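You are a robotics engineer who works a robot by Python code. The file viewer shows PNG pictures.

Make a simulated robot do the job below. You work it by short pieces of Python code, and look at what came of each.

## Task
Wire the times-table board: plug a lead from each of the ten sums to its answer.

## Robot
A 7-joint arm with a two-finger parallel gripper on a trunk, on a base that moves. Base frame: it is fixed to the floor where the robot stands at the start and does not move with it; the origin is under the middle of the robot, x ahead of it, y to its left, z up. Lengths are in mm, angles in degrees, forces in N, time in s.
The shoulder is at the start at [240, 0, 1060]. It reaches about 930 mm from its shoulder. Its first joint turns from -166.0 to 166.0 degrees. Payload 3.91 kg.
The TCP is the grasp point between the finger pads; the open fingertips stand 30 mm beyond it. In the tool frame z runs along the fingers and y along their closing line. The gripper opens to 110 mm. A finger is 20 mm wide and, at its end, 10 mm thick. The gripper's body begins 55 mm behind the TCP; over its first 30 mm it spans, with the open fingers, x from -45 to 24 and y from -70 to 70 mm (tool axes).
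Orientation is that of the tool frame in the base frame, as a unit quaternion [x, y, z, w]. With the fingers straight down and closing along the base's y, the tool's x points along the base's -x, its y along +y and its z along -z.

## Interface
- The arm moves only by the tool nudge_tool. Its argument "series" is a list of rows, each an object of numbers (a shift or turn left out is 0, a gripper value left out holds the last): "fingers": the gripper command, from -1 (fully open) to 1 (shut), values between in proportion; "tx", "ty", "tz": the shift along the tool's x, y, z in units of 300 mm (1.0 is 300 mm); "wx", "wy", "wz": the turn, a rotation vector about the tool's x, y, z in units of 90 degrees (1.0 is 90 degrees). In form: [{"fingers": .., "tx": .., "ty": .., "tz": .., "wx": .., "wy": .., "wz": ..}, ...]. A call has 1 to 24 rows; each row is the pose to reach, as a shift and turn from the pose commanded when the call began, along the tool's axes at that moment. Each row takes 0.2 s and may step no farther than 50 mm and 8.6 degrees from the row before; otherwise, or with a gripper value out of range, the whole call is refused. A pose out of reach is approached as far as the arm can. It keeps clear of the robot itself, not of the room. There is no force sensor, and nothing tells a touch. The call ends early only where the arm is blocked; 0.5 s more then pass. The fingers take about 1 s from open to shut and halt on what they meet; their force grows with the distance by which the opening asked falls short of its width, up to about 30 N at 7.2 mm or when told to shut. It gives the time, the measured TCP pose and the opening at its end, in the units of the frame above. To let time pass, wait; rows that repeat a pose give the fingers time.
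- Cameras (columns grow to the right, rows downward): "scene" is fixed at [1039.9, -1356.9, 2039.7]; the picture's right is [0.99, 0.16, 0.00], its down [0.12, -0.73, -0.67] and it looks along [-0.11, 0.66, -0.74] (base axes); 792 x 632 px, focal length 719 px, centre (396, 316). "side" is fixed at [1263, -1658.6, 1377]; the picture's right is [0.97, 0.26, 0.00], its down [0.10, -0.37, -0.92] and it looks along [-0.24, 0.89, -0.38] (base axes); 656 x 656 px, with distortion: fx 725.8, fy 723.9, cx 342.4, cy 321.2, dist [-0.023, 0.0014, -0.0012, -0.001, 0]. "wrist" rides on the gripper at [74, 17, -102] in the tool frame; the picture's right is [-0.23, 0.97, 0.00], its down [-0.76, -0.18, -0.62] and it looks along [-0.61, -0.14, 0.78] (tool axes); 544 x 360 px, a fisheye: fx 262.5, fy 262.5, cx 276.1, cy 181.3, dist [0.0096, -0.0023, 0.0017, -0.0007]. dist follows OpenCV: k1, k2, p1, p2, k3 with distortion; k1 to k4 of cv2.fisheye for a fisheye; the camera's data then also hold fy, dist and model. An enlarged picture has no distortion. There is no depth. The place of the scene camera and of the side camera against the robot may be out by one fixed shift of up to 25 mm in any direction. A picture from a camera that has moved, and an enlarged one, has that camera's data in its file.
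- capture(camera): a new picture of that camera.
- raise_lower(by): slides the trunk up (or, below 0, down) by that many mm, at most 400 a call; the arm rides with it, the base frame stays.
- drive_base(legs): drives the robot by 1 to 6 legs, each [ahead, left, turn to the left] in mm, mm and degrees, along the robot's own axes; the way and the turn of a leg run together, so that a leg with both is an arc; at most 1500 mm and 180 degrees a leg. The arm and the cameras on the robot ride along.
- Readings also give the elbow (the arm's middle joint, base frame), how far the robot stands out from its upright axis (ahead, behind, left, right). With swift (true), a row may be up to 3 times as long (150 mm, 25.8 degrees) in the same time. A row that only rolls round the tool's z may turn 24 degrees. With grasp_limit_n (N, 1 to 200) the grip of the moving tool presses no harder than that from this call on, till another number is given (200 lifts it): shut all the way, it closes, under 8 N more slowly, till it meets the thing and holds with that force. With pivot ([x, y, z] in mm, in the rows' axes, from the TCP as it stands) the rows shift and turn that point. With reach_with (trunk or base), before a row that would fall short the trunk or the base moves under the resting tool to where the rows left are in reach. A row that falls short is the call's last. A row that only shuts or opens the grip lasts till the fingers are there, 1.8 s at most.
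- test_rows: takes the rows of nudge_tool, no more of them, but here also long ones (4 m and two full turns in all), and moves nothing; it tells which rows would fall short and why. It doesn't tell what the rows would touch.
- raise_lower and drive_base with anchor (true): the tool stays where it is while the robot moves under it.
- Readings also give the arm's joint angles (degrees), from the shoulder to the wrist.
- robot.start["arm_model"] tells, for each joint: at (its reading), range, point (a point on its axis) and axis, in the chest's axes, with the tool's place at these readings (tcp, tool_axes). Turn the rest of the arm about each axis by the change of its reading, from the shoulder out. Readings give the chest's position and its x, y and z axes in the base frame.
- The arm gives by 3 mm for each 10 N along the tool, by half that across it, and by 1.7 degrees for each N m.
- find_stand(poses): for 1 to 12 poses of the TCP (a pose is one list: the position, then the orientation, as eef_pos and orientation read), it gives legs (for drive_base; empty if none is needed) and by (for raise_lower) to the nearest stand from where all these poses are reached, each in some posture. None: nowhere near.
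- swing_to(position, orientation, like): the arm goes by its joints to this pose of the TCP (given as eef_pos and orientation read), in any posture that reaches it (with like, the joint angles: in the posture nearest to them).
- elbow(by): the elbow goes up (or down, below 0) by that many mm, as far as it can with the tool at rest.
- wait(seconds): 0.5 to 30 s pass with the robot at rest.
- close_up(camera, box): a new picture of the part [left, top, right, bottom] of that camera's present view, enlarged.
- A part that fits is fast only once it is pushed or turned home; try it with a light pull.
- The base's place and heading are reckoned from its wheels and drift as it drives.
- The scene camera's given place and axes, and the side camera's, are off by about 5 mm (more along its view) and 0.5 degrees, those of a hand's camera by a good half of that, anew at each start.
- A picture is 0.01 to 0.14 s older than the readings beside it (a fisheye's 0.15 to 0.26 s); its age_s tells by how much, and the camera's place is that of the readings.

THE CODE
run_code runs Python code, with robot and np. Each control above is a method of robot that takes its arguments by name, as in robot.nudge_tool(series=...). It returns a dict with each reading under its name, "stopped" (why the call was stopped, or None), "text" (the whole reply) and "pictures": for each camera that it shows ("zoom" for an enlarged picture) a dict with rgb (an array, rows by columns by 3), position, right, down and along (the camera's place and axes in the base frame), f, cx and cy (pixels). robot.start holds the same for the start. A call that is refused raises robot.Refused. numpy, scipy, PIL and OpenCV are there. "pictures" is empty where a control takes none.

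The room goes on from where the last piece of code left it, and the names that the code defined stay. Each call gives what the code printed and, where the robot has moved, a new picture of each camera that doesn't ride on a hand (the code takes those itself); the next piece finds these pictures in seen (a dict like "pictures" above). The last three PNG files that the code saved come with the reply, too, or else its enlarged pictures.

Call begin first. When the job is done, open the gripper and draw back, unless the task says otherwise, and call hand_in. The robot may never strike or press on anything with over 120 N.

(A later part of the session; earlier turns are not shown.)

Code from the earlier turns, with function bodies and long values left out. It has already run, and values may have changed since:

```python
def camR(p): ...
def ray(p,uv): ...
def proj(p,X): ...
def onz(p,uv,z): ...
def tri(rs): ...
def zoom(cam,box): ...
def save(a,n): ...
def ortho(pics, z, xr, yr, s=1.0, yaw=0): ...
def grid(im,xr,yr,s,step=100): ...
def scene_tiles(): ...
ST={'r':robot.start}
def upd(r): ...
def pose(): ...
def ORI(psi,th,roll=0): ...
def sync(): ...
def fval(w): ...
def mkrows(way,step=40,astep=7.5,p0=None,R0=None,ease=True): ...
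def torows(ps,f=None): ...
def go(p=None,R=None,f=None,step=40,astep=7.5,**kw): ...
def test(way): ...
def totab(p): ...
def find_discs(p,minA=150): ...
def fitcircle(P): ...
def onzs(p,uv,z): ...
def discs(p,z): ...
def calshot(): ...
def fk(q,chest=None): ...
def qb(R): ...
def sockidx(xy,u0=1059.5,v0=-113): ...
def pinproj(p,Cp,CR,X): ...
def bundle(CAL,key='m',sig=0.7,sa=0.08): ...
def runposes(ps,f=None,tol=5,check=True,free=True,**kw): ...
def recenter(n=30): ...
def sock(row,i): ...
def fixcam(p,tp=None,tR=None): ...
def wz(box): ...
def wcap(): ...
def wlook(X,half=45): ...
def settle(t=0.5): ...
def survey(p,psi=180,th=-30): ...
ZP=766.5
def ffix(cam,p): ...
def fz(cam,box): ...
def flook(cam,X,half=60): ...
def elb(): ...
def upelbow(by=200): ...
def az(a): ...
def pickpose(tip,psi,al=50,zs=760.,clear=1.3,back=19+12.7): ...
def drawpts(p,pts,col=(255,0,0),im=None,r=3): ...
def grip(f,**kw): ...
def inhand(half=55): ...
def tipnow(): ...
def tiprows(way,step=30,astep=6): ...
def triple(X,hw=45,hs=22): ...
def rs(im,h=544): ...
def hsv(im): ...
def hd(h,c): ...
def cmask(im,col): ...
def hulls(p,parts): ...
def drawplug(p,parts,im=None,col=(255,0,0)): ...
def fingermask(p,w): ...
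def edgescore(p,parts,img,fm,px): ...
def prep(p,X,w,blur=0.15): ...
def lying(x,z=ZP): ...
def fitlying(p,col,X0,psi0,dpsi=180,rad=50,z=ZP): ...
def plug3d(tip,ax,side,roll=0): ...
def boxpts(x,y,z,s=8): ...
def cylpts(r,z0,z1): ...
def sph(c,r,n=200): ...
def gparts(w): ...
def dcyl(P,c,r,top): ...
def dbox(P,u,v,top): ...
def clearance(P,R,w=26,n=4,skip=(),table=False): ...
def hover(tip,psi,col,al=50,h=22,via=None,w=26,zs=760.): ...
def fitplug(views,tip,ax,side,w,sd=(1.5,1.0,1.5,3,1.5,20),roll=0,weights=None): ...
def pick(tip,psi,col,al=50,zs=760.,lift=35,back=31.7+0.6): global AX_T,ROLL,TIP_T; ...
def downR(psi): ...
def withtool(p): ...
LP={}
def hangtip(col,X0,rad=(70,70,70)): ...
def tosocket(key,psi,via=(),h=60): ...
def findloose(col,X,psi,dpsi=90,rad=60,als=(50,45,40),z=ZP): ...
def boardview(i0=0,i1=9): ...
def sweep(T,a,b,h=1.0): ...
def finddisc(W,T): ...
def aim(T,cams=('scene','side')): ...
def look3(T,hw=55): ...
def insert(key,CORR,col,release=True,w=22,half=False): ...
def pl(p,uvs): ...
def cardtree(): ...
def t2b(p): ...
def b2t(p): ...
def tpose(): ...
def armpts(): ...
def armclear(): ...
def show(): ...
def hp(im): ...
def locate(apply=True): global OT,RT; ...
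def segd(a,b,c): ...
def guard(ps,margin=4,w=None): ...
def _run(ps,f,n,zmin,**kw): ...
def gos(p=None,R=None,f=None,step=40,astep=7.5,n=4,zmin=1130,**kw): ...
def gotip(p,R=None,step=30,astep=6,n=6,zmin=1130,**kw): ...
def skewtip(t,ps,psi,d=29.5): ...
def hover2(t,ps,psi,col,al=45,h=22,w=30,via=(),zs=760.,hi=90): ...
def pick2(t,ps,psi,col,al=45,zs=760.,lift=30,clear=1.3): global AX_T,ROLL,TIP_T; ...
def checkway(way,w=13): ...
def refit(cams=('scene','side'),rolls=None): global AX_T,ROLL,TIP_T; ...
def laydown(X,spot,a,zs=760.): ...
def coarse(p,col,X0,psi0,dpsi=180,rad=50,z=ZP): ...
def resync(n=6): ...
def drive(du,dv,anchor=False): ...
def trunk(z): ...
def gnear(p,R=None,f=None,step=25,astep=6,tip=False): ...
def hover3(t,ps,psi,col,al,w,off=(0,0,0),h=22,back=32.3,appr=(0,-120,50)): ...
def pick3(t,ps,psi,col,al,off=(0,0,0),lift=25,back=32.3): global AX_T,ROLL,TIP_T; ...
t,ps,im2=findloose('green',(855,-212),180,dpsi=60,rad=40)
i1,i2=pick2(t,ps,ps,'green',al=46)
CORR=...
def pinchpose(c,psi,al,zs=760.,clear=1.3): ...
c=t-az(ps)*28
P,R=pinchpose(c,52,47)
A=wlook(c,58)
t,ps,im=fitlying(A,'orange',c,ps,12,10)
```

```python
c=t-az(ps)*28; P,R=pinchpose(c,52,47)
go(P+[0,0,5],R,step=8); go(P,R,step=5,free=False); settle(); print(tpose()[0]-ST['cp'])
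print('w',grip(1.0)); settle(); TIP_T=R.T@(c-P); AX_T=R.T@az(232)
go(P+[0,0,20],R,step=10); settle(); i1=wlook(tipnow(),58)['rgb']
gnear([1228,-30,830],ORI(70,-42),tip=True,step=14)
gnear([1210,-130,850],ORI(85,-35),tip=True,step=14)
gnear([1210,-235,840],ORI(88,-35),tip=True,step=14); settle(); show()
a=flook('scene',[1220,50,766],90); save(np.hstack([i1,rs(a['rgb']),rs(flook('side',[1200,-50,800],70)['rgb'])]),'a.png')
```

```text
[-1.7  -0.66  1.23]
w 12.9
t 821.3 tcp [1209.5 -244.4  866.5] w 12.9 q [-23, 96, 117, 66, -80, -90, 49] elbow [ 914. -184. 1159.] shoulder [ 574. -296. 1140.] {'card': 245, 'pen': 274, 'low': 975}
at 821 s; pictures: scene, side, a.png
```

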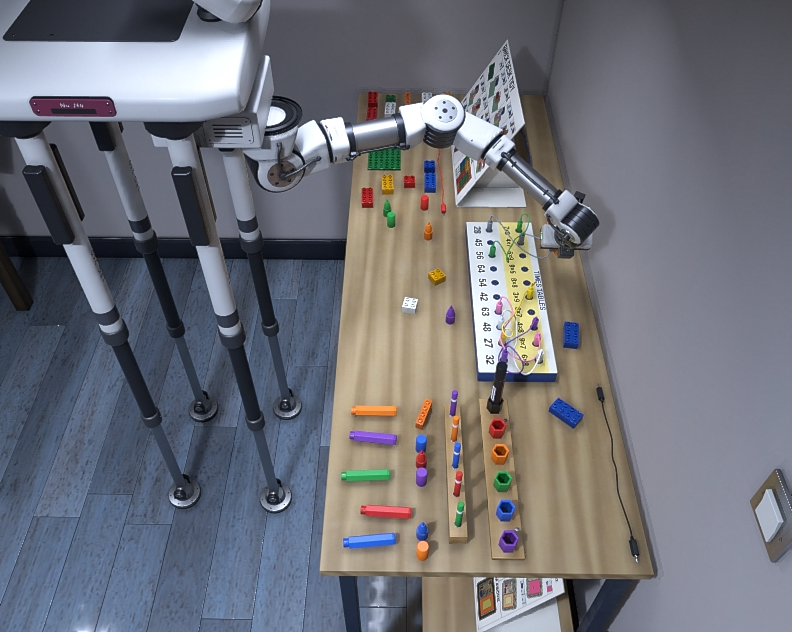

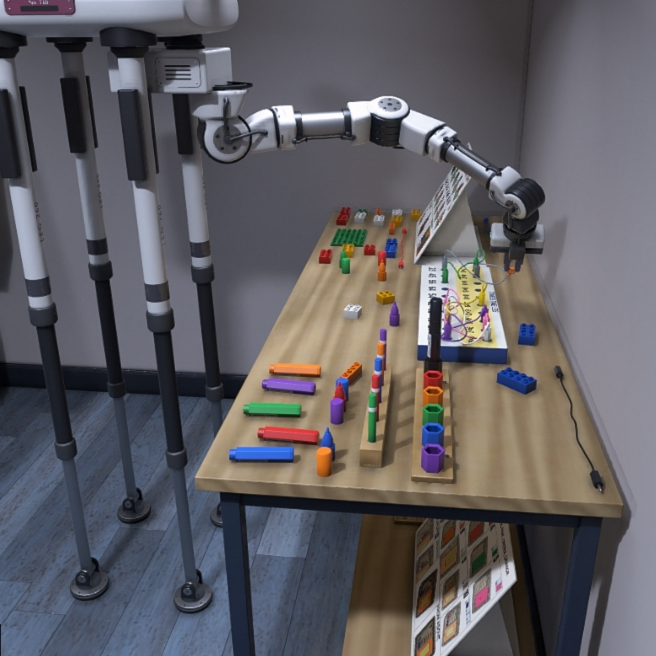

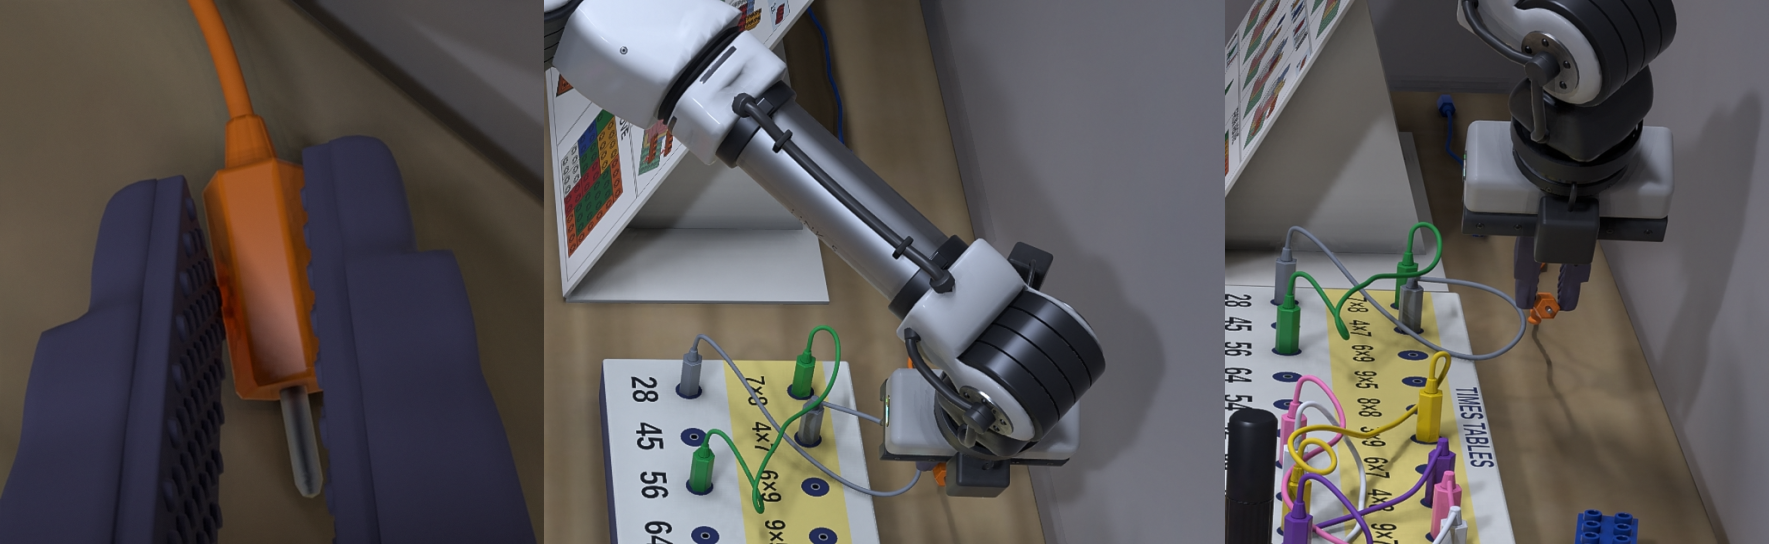

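```python
R=ORI(88,-45); c=np.array([1224,-285,768.5]); print(clearance(c-R@TIP_T,R,24))
gnear([1220,-280,825],R,tip=True,step=14); gnear(c+[0,0,6],R,tip=True,step=14); gotip(c,step=4,free=False,zmin=0); settle()
grip(fval(24)); go(ST['cp']+[0,0,30],step=10); gnear(ST['cp']+[-10,0,110]); gos([1120,-330,1000],ORI(110,-10))
a=flook('scene',[1230,60,766],66); t,ps,im=fitlying(a,'orange',np.array([1230,70,ZP]),90,40,50)
for psi in (65,72,80,90):
    P,R=pickpose(skewtip(t,ps,psi),psi,48,back=32.3); print(psi,clearance(P,R,28,3))
save(np.hstack([rs(im),rs(flook('scene',[1200,-100,766],110)['rgb'])]),'a.png')
```

```text
[(6.6, 'body', 'plug15'), (13.3, 'body', 'wall'), (17.5, 'body', 'board'), (21.9, 'fing', 'board')]
orange coarse 0.10 [1184.37  115.57  766.5 ] 77.0 fine 12.7 [1176.07  114.47  766.5 ] 108.6
65 [(0.9, 'fing', 'card'), (25.8, 'wrist', 'card'), (26.1, 'body', 'card')]
72 [(1.0, 'fing', 'card'), (30.4, 'box', 'card'), (32.2, 'box', 'table')]
80 [(1.7, 'fing', 'card'), (32.2, 'box', 'table'), (32.6, 'box', 'card')]
90 [(1.3, 'fing', 'card'), (32.2, 'box', 'table'), (35.3, 'box', 'card')]
at 833 s; pictures: scene, side, a.png
```

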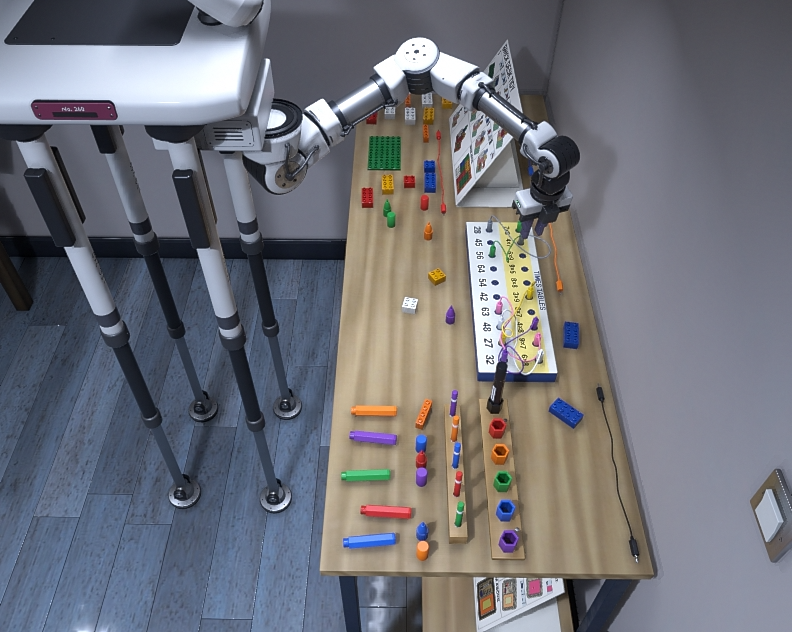

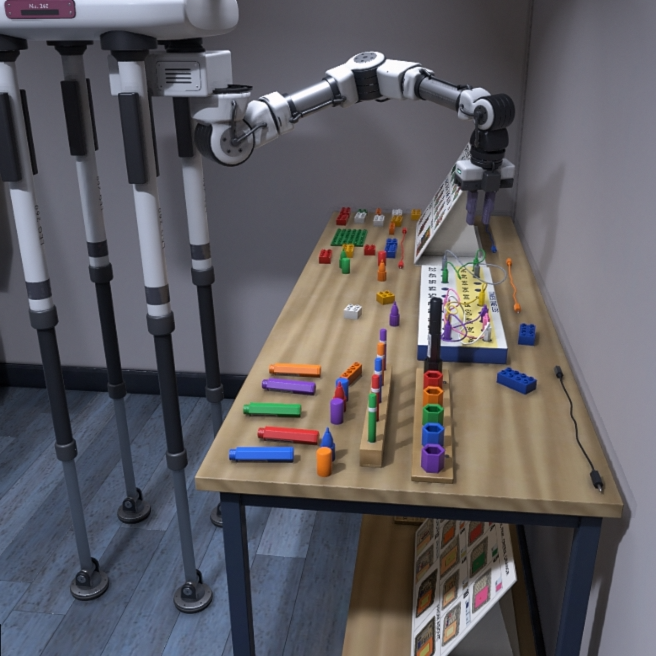

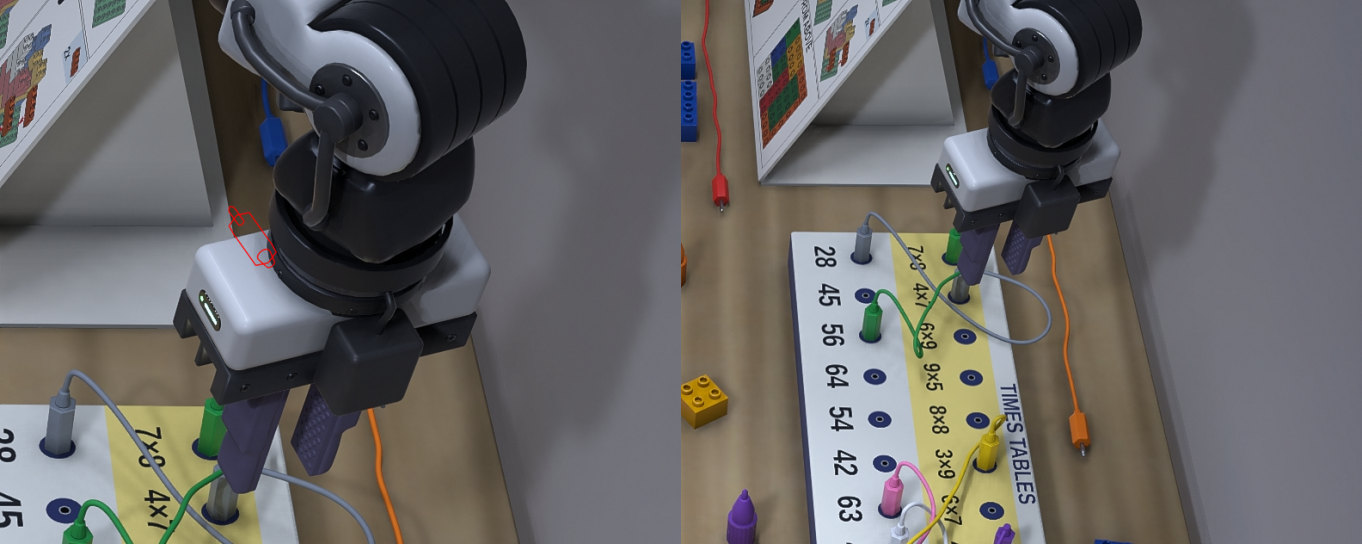

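```python
gos([1000,-300,1000],ORI(120,0))
a=flook('scene',[1230,60,766],66); t,ps,im0=fitlying(a,'orange',np.array([1230,70,ZP]),90,40,50)
opts=[]
for psi in (60,65,70,75,80,85,90):
    P,R=pickpose(skewtip(t,ps,psi),psi,48,back=32.3); c=clearance(P,R,28,3); print(psi,c); opts.append((min(c[0][0],16),-abs(psi-ps),psi))
psiO=max(opts)[2]; print(psiO)
gos([1110,-230,960],ORI(100,-20),f=fval(28))
t,ps,im=hover3(t,ps,psiO,'orange',48,28,appr=(-10,-120,100))
save(np.hstack([rs(im0),im]),'a.png')
```

```text
orange coarse 0.81 [1239.47   86.73  766.5 ] 86.0 fine 55.3 [1240.44   86.25  766.5 ] 85.0
60 [(29.1, 'body', 'wall'), (29.4, 'fing', 'card'), (30.0, 'wrist', 'plug10')]
65 [(22.9, 'body', 'wall'), (29.6, 'fing', 'card'), (30.9, 'wrist', 'plug10')]
70 [(17.1, 'body', 'wall'), (30.2, 'fing', 'card'), (32.2, 'box', 'table')]
75 [(11.7, 'body', 'wall'), (30.8, 'fing', 'card'), (32.2, 'box', 'table')]
80 [(6.7, 'body', 'wall'), (31.8, 'fing', 'card'), (32.2, 'box', 'table')]
85 [(2.1, 'body', 'wall'), (18.0, 'wrist', 'wall'), (29.4, 'cam', 'wall')]
90 [(-1.9, 'body', 'wall'), (3.5, 'wrist', 'wall'), (23.1, 'flange', 'wall')]
70
clear [(17.1, 'body', 'wall'), (30.2, 'fing', 'card'), (32.2, 'box', 'table'), (33.8, 'wrist', 'plug10')]
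t 839.4 tcp [1219.9  -81.5  888. ] w 27.8 q [-38, 101, 124, 76, -62, -77, 62] elbow [ 873.  -97. 1192.] shoulder [ 575. -297. 1138.] {'card': 159, 'pen': 378, 'low': 967} 
orange coarse 0.89 [1239.97   87.05  766.5 ] 85.0313907913534 fine 90.5 [1239.53   85.45  766.5 ] 85.2
t 845.5 tcp [1230.7   40.6  811.9] w 27.8 q [-34, 93, 145, 55, -70, -54, 66] elbow [ 884. -112. 1157.] shoulder [ 575. -297. 1170.] {'card': 64, 'pen': 474, 'low': 892}
at 846 s; pictures: scene, side, a.png
```

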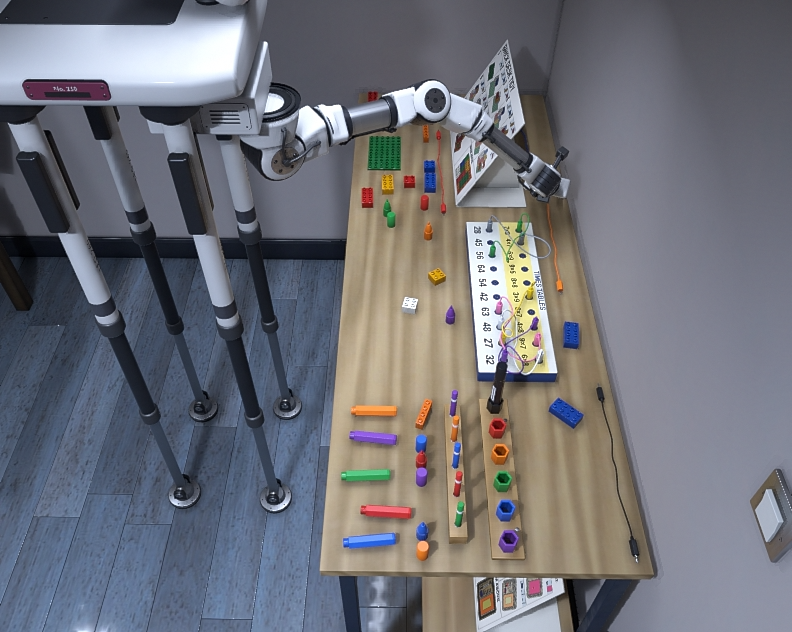

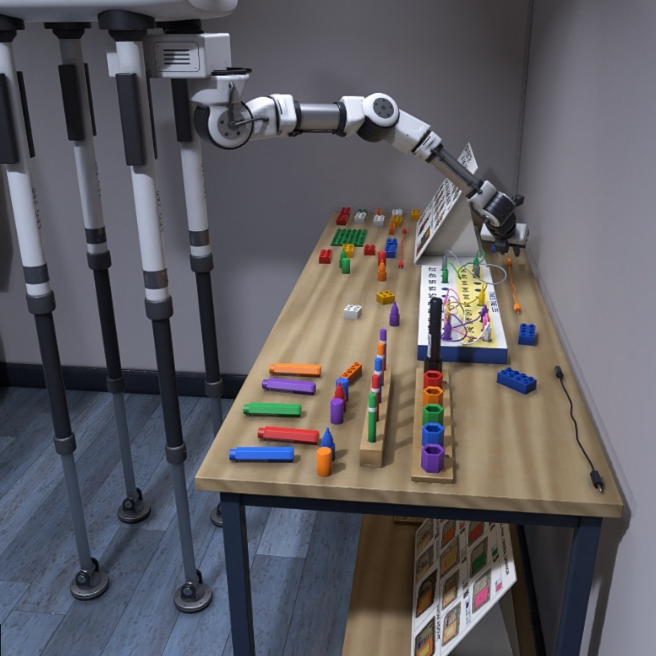

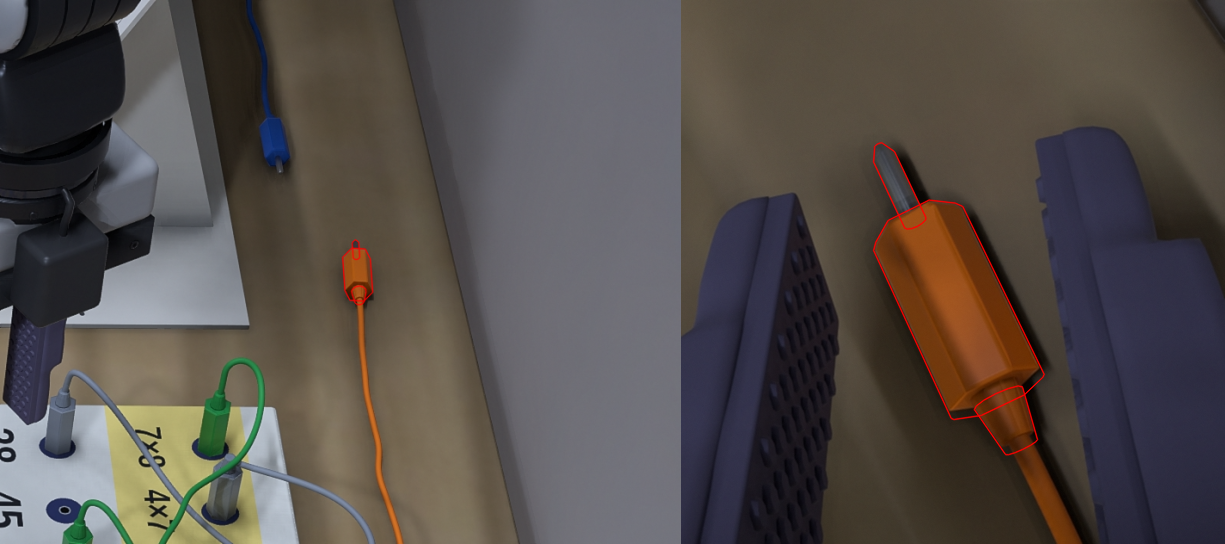

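```python
i1,i2=pick3(t,ps,psiO,'orange',48,back=32.8)
gnear([1222,-40,850],ORI(80,-42),tip=True)
gnear([1215,-120,950],ORI(90,-20),tip=True,step=18)
gnear([1205,-200,1050],ORI(100,5),tip=True,step=15)
gotip([1185,-215,1120],ORI(105,15),step=12); gotip([1150,-200,1190],ORI(105,18),step=12); settle(1); show()
gotip([860,-180,1185],ORI(110,12),step=18); gotip([830,-190,1135],step=15); settle(2); show()
X,im=hangtip('orange',tipnow()-az(110)*50+[0,0,-290],rad=(35,35,45)); save(np.hstack([rs(i2,500),im]),'a.png')
```

```text
orange coarse 0.88 [1239.56   86.75  766.5 ] 85.23324178751 fine 91.1 [1239.55   85.34  766.5 ] 85.3
down e [-0.98  1.68  1.29] plug moved [ 0.02 -0.12  0.  ] 0.1 {'card': 65, 'pen': 470, 'low': 870}
w 13.2
  fit [ 0.45  0.4   0.06  0.3   0.54 -8.44] score 39.6
held [16.13  0.68 51.09] [0.67 0.01 0.74] w 13.2
t 868.1 tcp [1150.  -199.9 1243.4] w 13.2 q [-50, 108, 72, 66, -115, -102, 50] elbow [ 815.  -57. 1290.] shoulder [ 574. -299. 1165.] {'card': 335, 'pen': 552, 'low': 1107} 
t 877.7 tcp [ 831.  -195.5 1188.8] w 13.2 q [-96, 100, 52, 132, -130, -99, 24] elbow [ 561.   53. 1247.] shoulder [ 574. -298. 1166.] {'card': 457, 'pen': 552, 'low': 1108} 
hang [ 858.06 -242.18  851.92] score 1.56 offset [  28.06  -52.18 -283.08]
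at 878 s; pictures: scene, side, a.png
```

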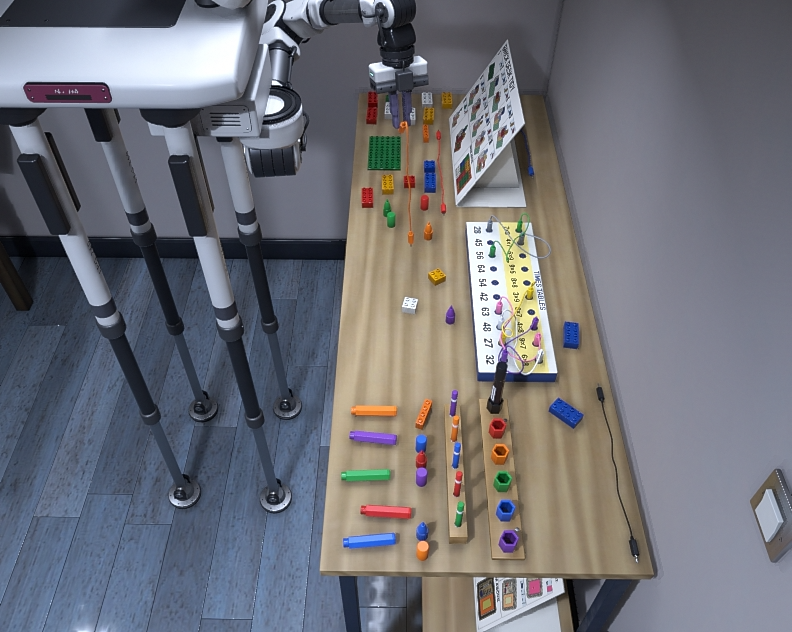

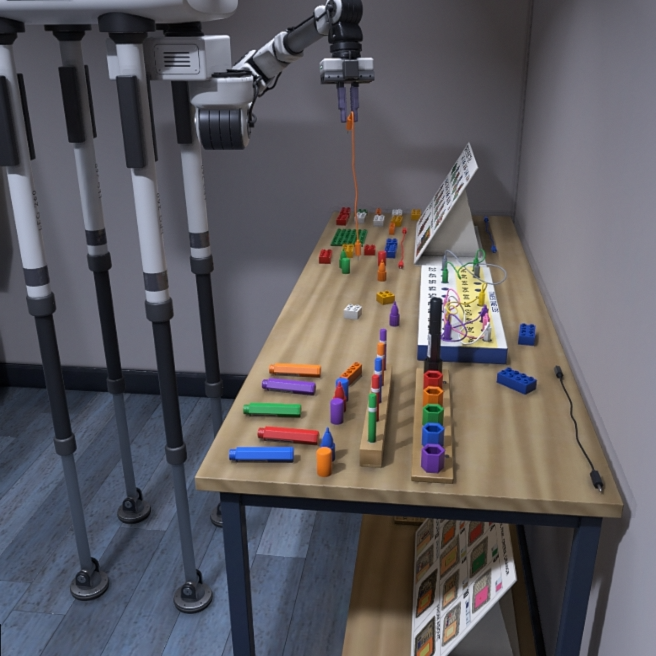

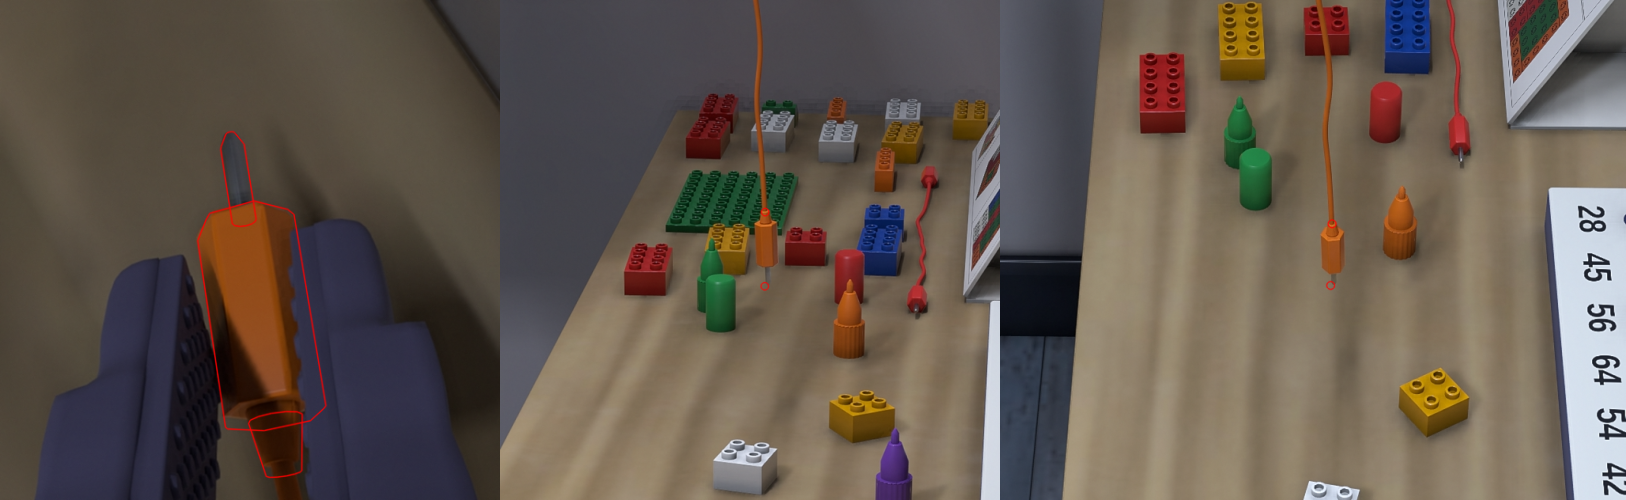

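```python
laydown(X,(822,-226),5)
CORR,im=tosocket((0,1),160,via=[([985,-160,930],ORI(135,28))],h=80); save(im,'b.png')
```

```text
laid; tip at [ 898.54 -164.67  973.08]
clear [(8.5, 'fing', 'plug00'), (15.6, 'cam', 'orangecone'), (16.5, 'fing', 'plug02'), (51.2, 'body', 'plug00')]
  fit [ 0.95 -0.09  1.7   0.4  -0.42  3.43] score 118.4
disc 0.86 [ 0.03 -0.99  0.8 ] tip-T [ 1.33 -1.79  5.85] pred [0. 0. 6.] axis [-0.01 -0.   -1.  ]
t 897.5 tcp [1039.6 -156.4  852.1] w 13.2 q [-87, 90, 116, 121, -54, -29, -32] elbow [ 621.   62. 1146.] shoulder [ 575. -298. 1163.] {'card': 164, 'pen': 481, 'low': 947}
at 898 s; pictures: scene, side, b.png
```

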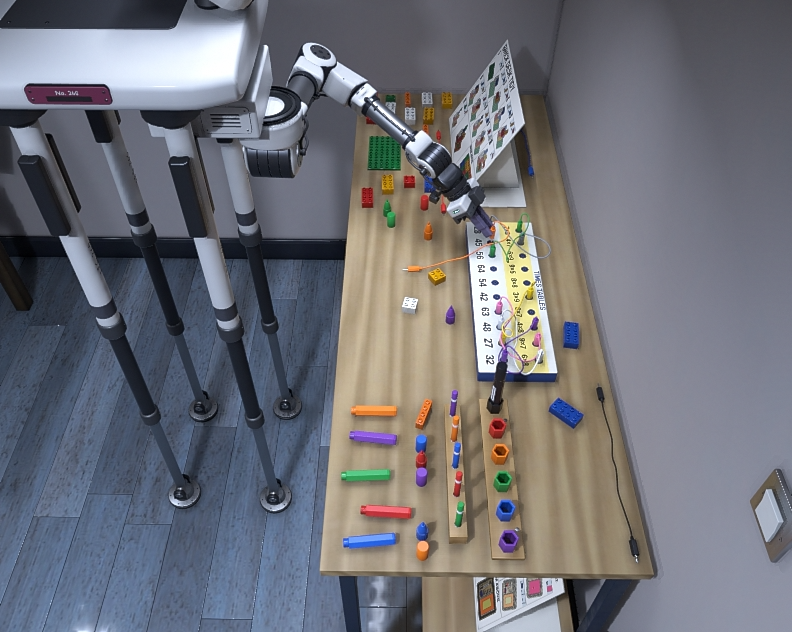

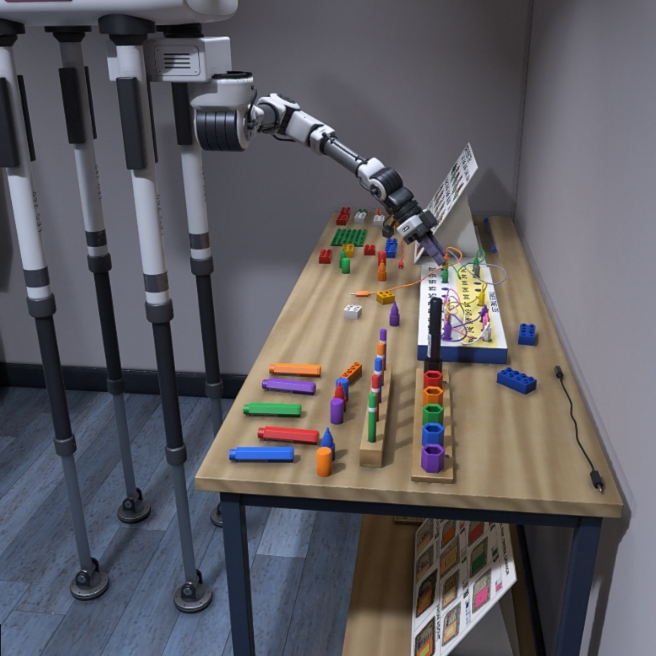

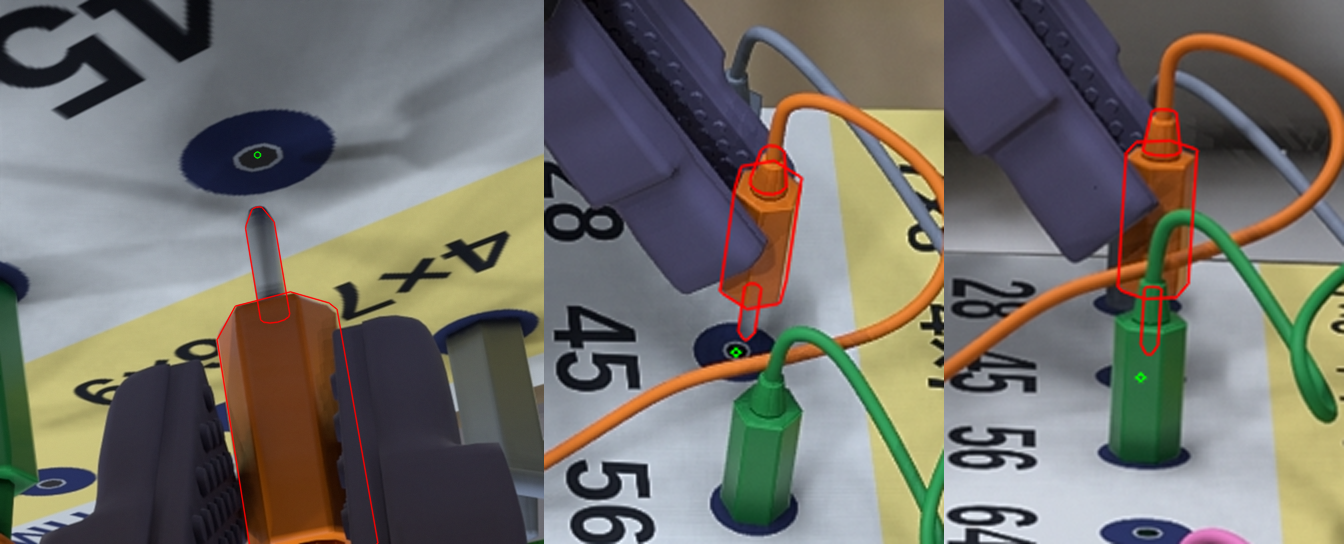

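```python
T=sock(0,1); gotip(T-CORR*[1,1,0]+[0,0,4],step=4,zmin=0)
C2,imA=aim(T); print(CORR,C2)
assert np.linalg.norm((C2-CORR)[:2])<1.3
CORR=(CORR+C2)/2
im=insert((0,1),CORR,'orange',w=21)
gos([930,-160,950],ORI(170,-5))
t,ps,im2=findloose('orange',(860,-222),180,dpsi=60,rad=35)
save(imA,'b.png'); save(np.hstack([im,rs(im2)]),'a.png')
```

```text
fit [ 1.04  0.12  1.72  0.13 -1.05  1.86] score 112.9
disc 0.83 [ 0.18 -0.71  0.86] tip-T [0.26 0.11 3.83] pred [-1.33  1.79  4.  ] axis [-0.01 -0.02 -1.  ]
[ 1.33 -1.79 -0.15] [ 1.59 -1.68 -0.17]
insert (0, 1) [(-4, 1.2), (-10, 4.1), (-17, 3.1), (-19.5, 6.4), ('pull', -0.3, 'rose', 0.5)] w 13.1
orange coarse 0.73 [ 839.55 -234.43  766.5 ] 189.0 fine 86.3 [ 838.85 -232.13  766.5 ] 185.6
   50 [(3.1, 'fing', 'yellowbrick'), (17.8, 'box', 'yellowbrick'), (20.3, 'body', 'yellowbrick')]
   45 [(5.8, 'fing', 'yellowbrick'), (20.2, 'box', 'yellowbrick'), (26.5, 'body', 'yellowbrick')]
   40 [(8.9, 'fing', 'yellowbrick'), (23.3, 'box', 'yellowbrick'), (32.4, 'body', 'yellowbrick')]
at 913 s; pictures: scene, side, b.png, a.png
```

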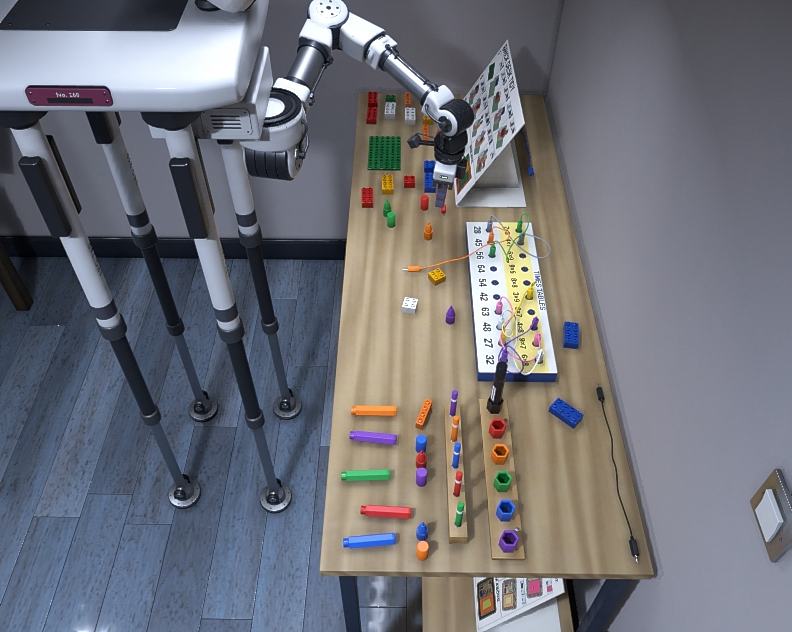

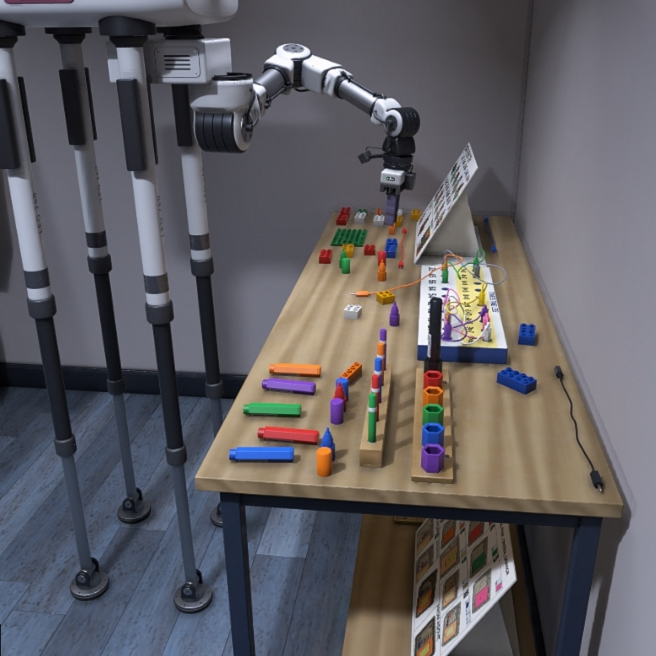

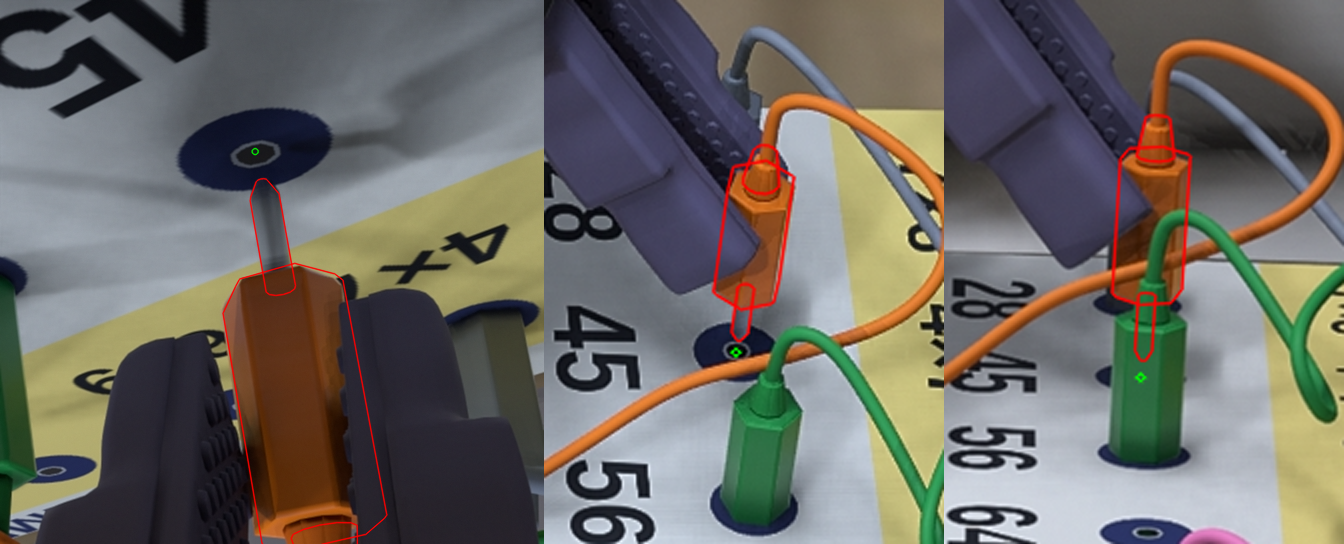

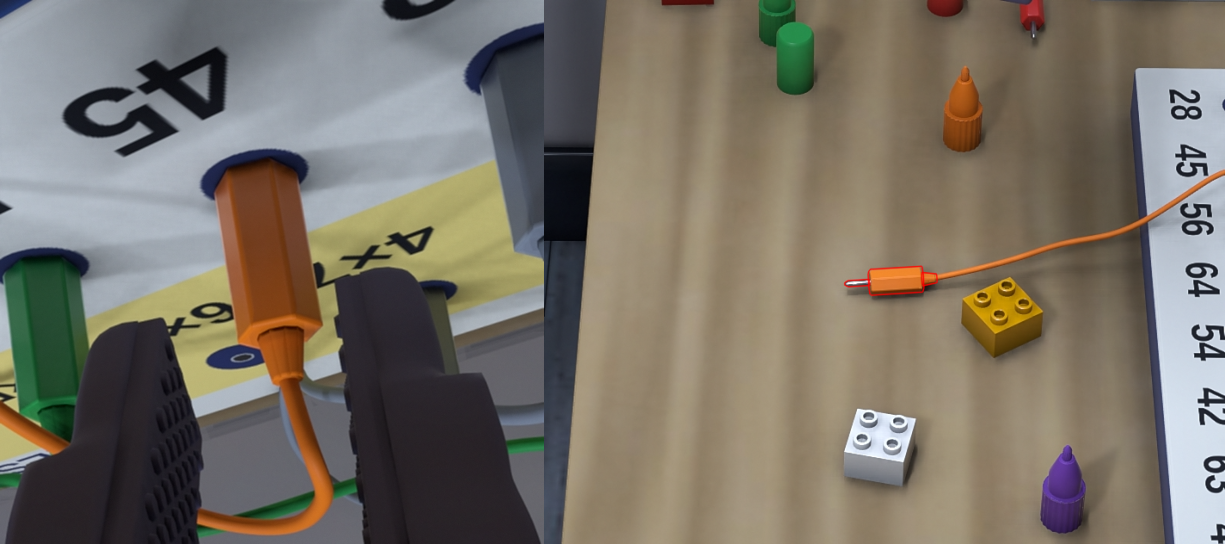

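```python
t,ps,im=hover(t,ps,'orange',al=45,w=23)
i1,i2=pick3(t,ps,ps,'orange',45,back=32.8,lift=35); save(np.hstack([i1,i2]),'a.png'); show()
CORR,im=tosocket((1,3),185,via=[([900,-215,900],ORI(183,-10)),([1045,-190,975],downR(182)),([1135,-215,940],downR(185))],h=70); save(im,'b.png')
```

```text
clear [(6.5, 'fing', 'yellowbrick'), (20.2, 'box', 'yellowbrick'), (26.5, 'body', 'yellowbrick'), (34.6, 'box', 'board')]
orange coarse 0.66 [ 839.05 -231.65  766.5 ] 185.59121033735607 fine 99.6 [ 840.22 -231.75  766.5 ] 185.8
t 917.0 tcp [ 884.  -227.3  812.7] w 22.8 q [-57, 92, 121, 104, -119, -90, -44] elbow [ 794.  -12. 1149.] shoulder [ 574. -296. 1148.] {'card': 166, 'pen': 358, 'low': 899} 
orange coarse 0.72 [ 838.42 -231.78  766.5 ] 185.7572598280871 fine 98.6 [ 839.85 -231.61  766.5 ] 185.8
down e [ 0.24 -1.89  1.02] plug moved [-0.37  0.14  0.  ] 0.1 {'card': 159, 'pen': 357, 'low': 878}
w 12.9
  fit [  0.26   0.28   0.49   0.94  -1.3  -14.38] score 46.0
held [17.29 -0.41 49.94] [ 0.72 -0.02  0.7 ] w 12.9
t 921.7 tcp [ 887.  -227.6  824.1] w 12.9 q [-57, 93, 120, 104, -119, -91, -44] elbow [ 793.   -9. 1152.] shoulder [ 575. -297. 1154.] {'card': 168, 'pen': 359, 'low': 913} 
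clear [(17.4, 'body', 'plug02'), (26.4, 'fing', 'plug02'), (31.6, 'body', 'plug01'), (44.1, 'cam', 'yellowbrick')]
  fit [ 0.54  0.12  0.21 -0.49 -0.5   1.15] score 122.4
disc 0.51 [ 0.52 -1.    1.04] tip-T [ 1.   -1.11  6.5 ] pred [0. 0. 6.] axis [ 0.01 -0.01 -1.  ]
t 932.8 tcp [1113.1 -259.4  851.1] w 12.9 q [-36, 118, 144, 119, -21, -44, -133] elbow [ 856. -115. 1297.] shoulder [ 575. -298. 1152.] {'card': 259, 'pen': 305, 'low': 935}
at 933 s; pictures: scene, side, a.png, b.png
```

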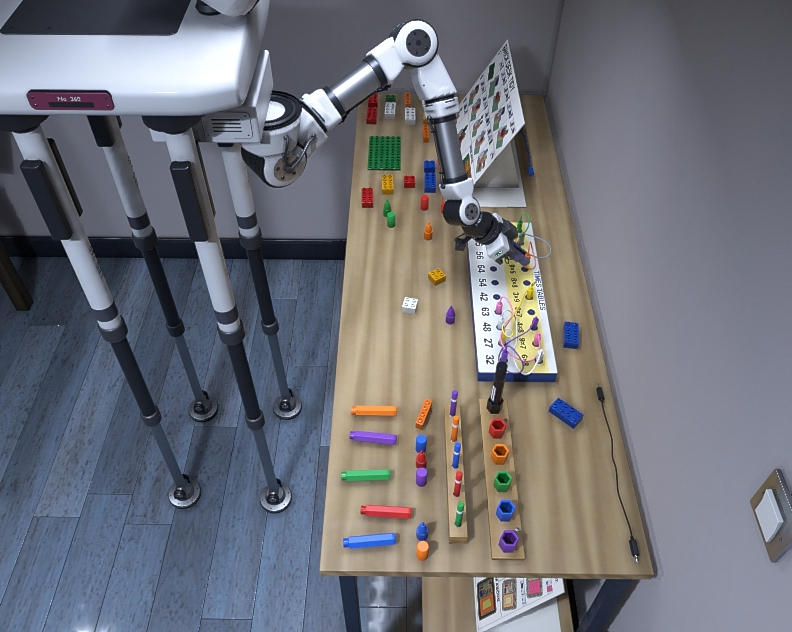

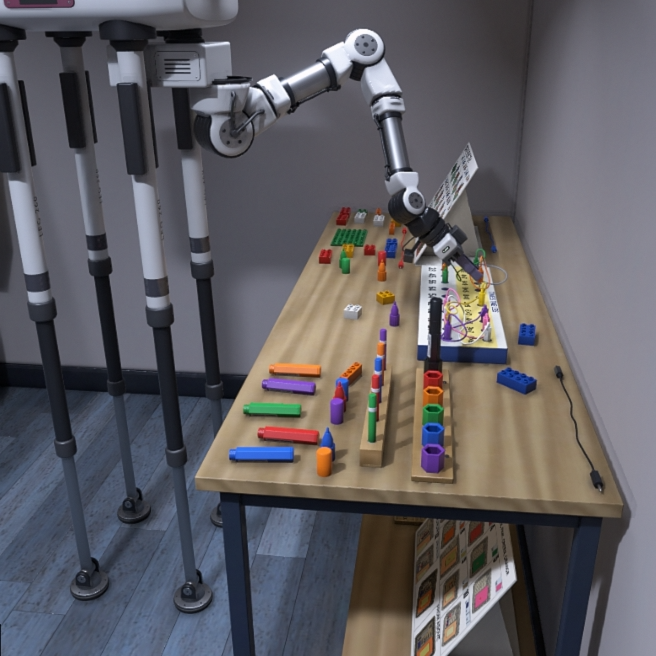

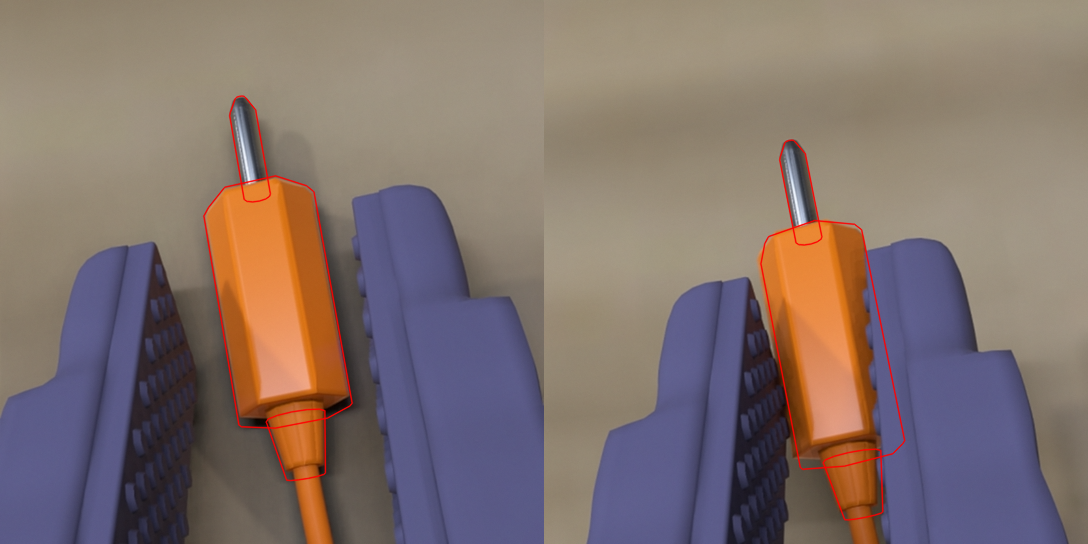

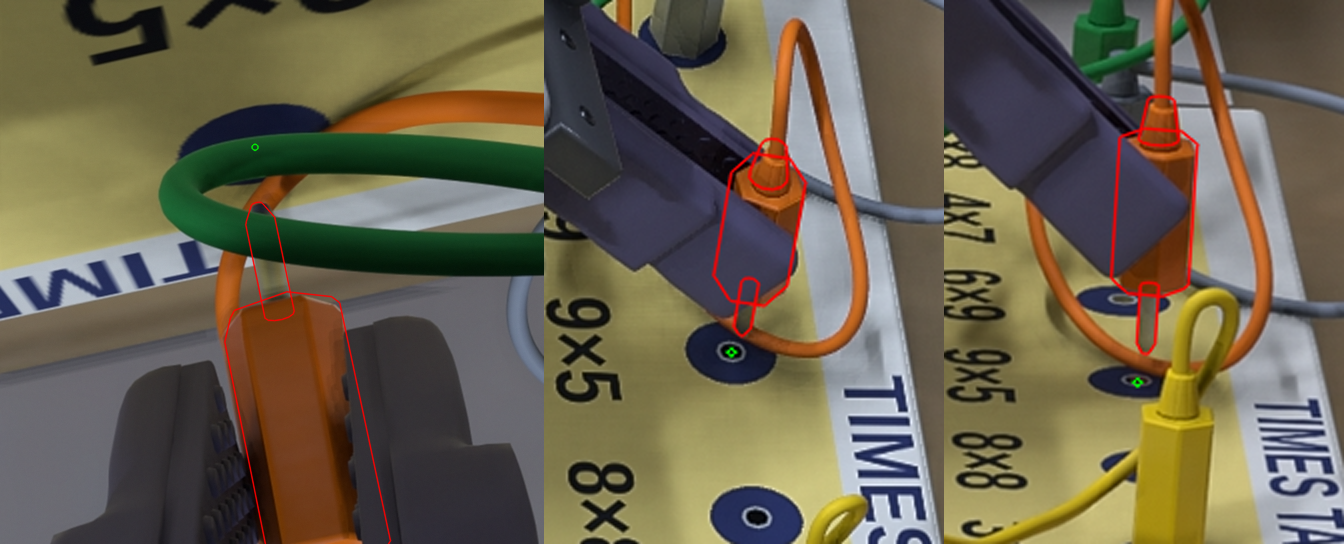

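```python
T=sock(1,3); R=downR(215); print(clearance(T-[0,0,14]-R@TIP_T,R,22,skip=('board',)))
gotip(T+[0,0,14],step=6,zmin=0); gotip(T+[0,4,14],R,zmin=0); gotip(T-CORR*[1,1,0]+[0,0,4],step=5,zmin=0)
CORR,im=aim(T); save(im,'b.png'); show()
```

```text
[(23.6, 'body', 'plug15'), (40.7, 'body', 'plug02'), (41.8, 'fing', 'plug15'), (47.1, 'cam', 'purplecone')]
  fit [0.02 0.13 0.09 1.59 0.02 4.35] score 96.8
disc 0.67 [ 0.29 -0.42  0.11] tip-T [-1.39  0.38  4.11] pred [-1.    1.11  4.  ] axis [-0.02 -0.02 -1.  ]
t 936.4 tcp [1116.  -271.4  847.2] w 12.9 q [-38, 102, 126, 112, -43, -75, -127] elbow [ 872. -101. 1210.] shoulder [ 575. -298. 1155.] {'card': 263, 'pen': 221, 'low': 932}
at 936 s; pictures: scene, side, b.png
```

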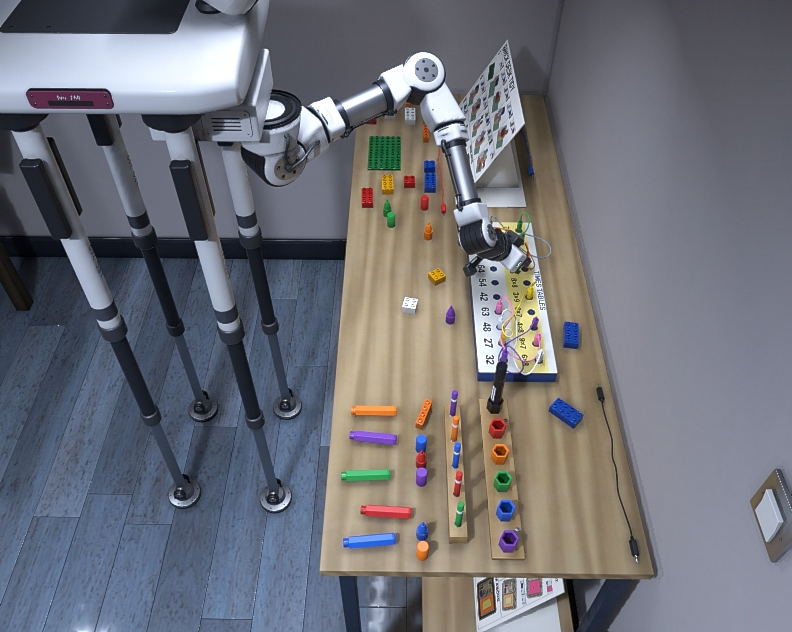

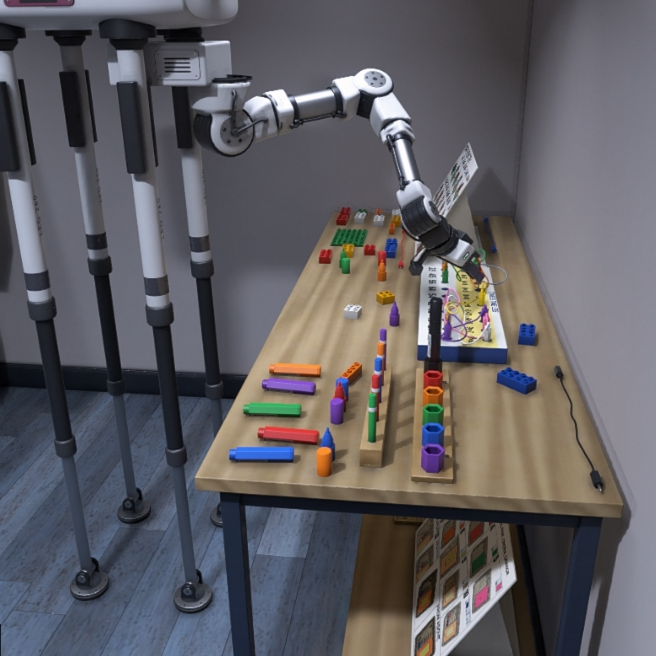

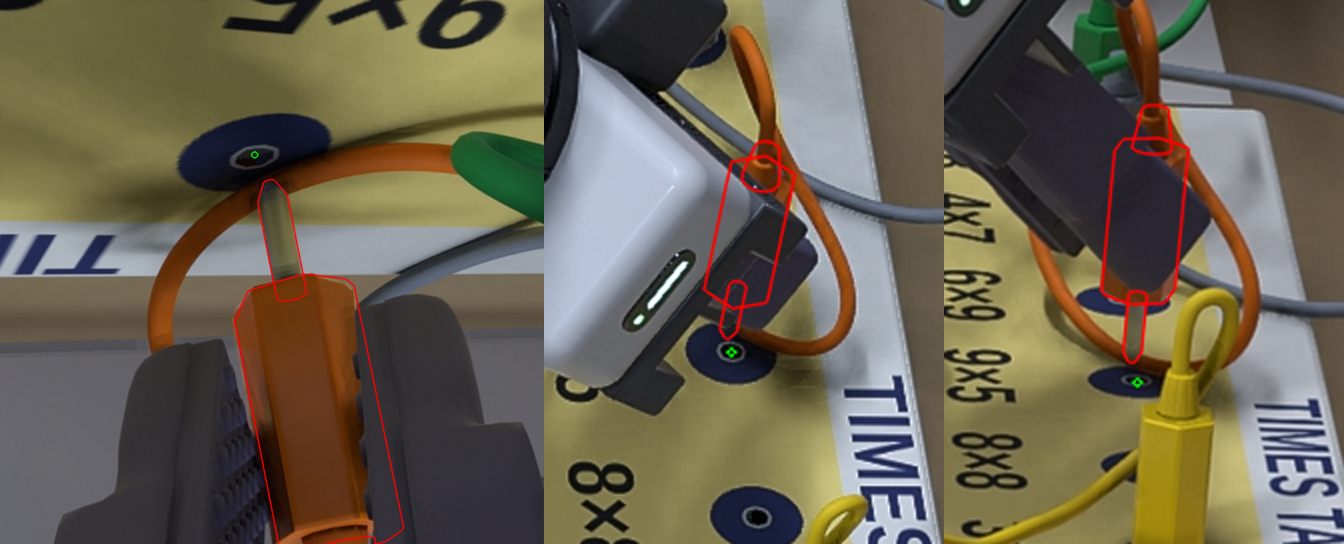

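```python
for psi in (240,250,260,270): R=downR(psi); print(psi,clearance(T-[0,0,14]-R@TIP_T,R,22,3,skip=('board',)))
R=downR(255)
gotip(T+[0,0,55],step=12,zmin=0); gotip(T+[15,20,55],R,zmin=0); gotip(T+[15,20,5],step=10,zmin=0); gotip(T+[0,0,5],step=5,zmin=0)
CORR,im=aim(T); save(im,'b.png'); show()
```

```text
240 [(0.0, 'cam', 'plug06'), (14.9, 'body', 'plug15'), (26.0, 'fing', 'plug15')]
250 [(0.0, 'cam', 'plug06'), (13.3, 'cam', 'plug07'), (15.5, 'body', 'plug15')]
260 [(6.2, 'cam', 'plug06'), (16.5, 'body', 'plug15'), (16.6, 'cam', 'plug07')]
270 [(3.6, 'cam', 'plug17'), (17.3, 'body', 'plug15'), (31.2, 'fing', 'plug15')]
  fit [-0.15  0.1   0.1   2.13  0.09  0.54] score 69.3
disc 0.80 [0.05 0.46 0.91] tip-T [-0.35 -0.48  6.09] pred [0. 0. 5.] axis [-0.01 -0.04 -1.  ]
t 944.0 tcp [1130.8 -280.4  849.6] w 12.9 q [-27, 92, 118, 89, -63, -98, -141] elbow [ 910. -161. 1156.] shoulder [ 574. -297. 1164.] {'card': 255, 'pen': 165, 'low': 934}
at 944 s; pictures: scene, side, b.png
```

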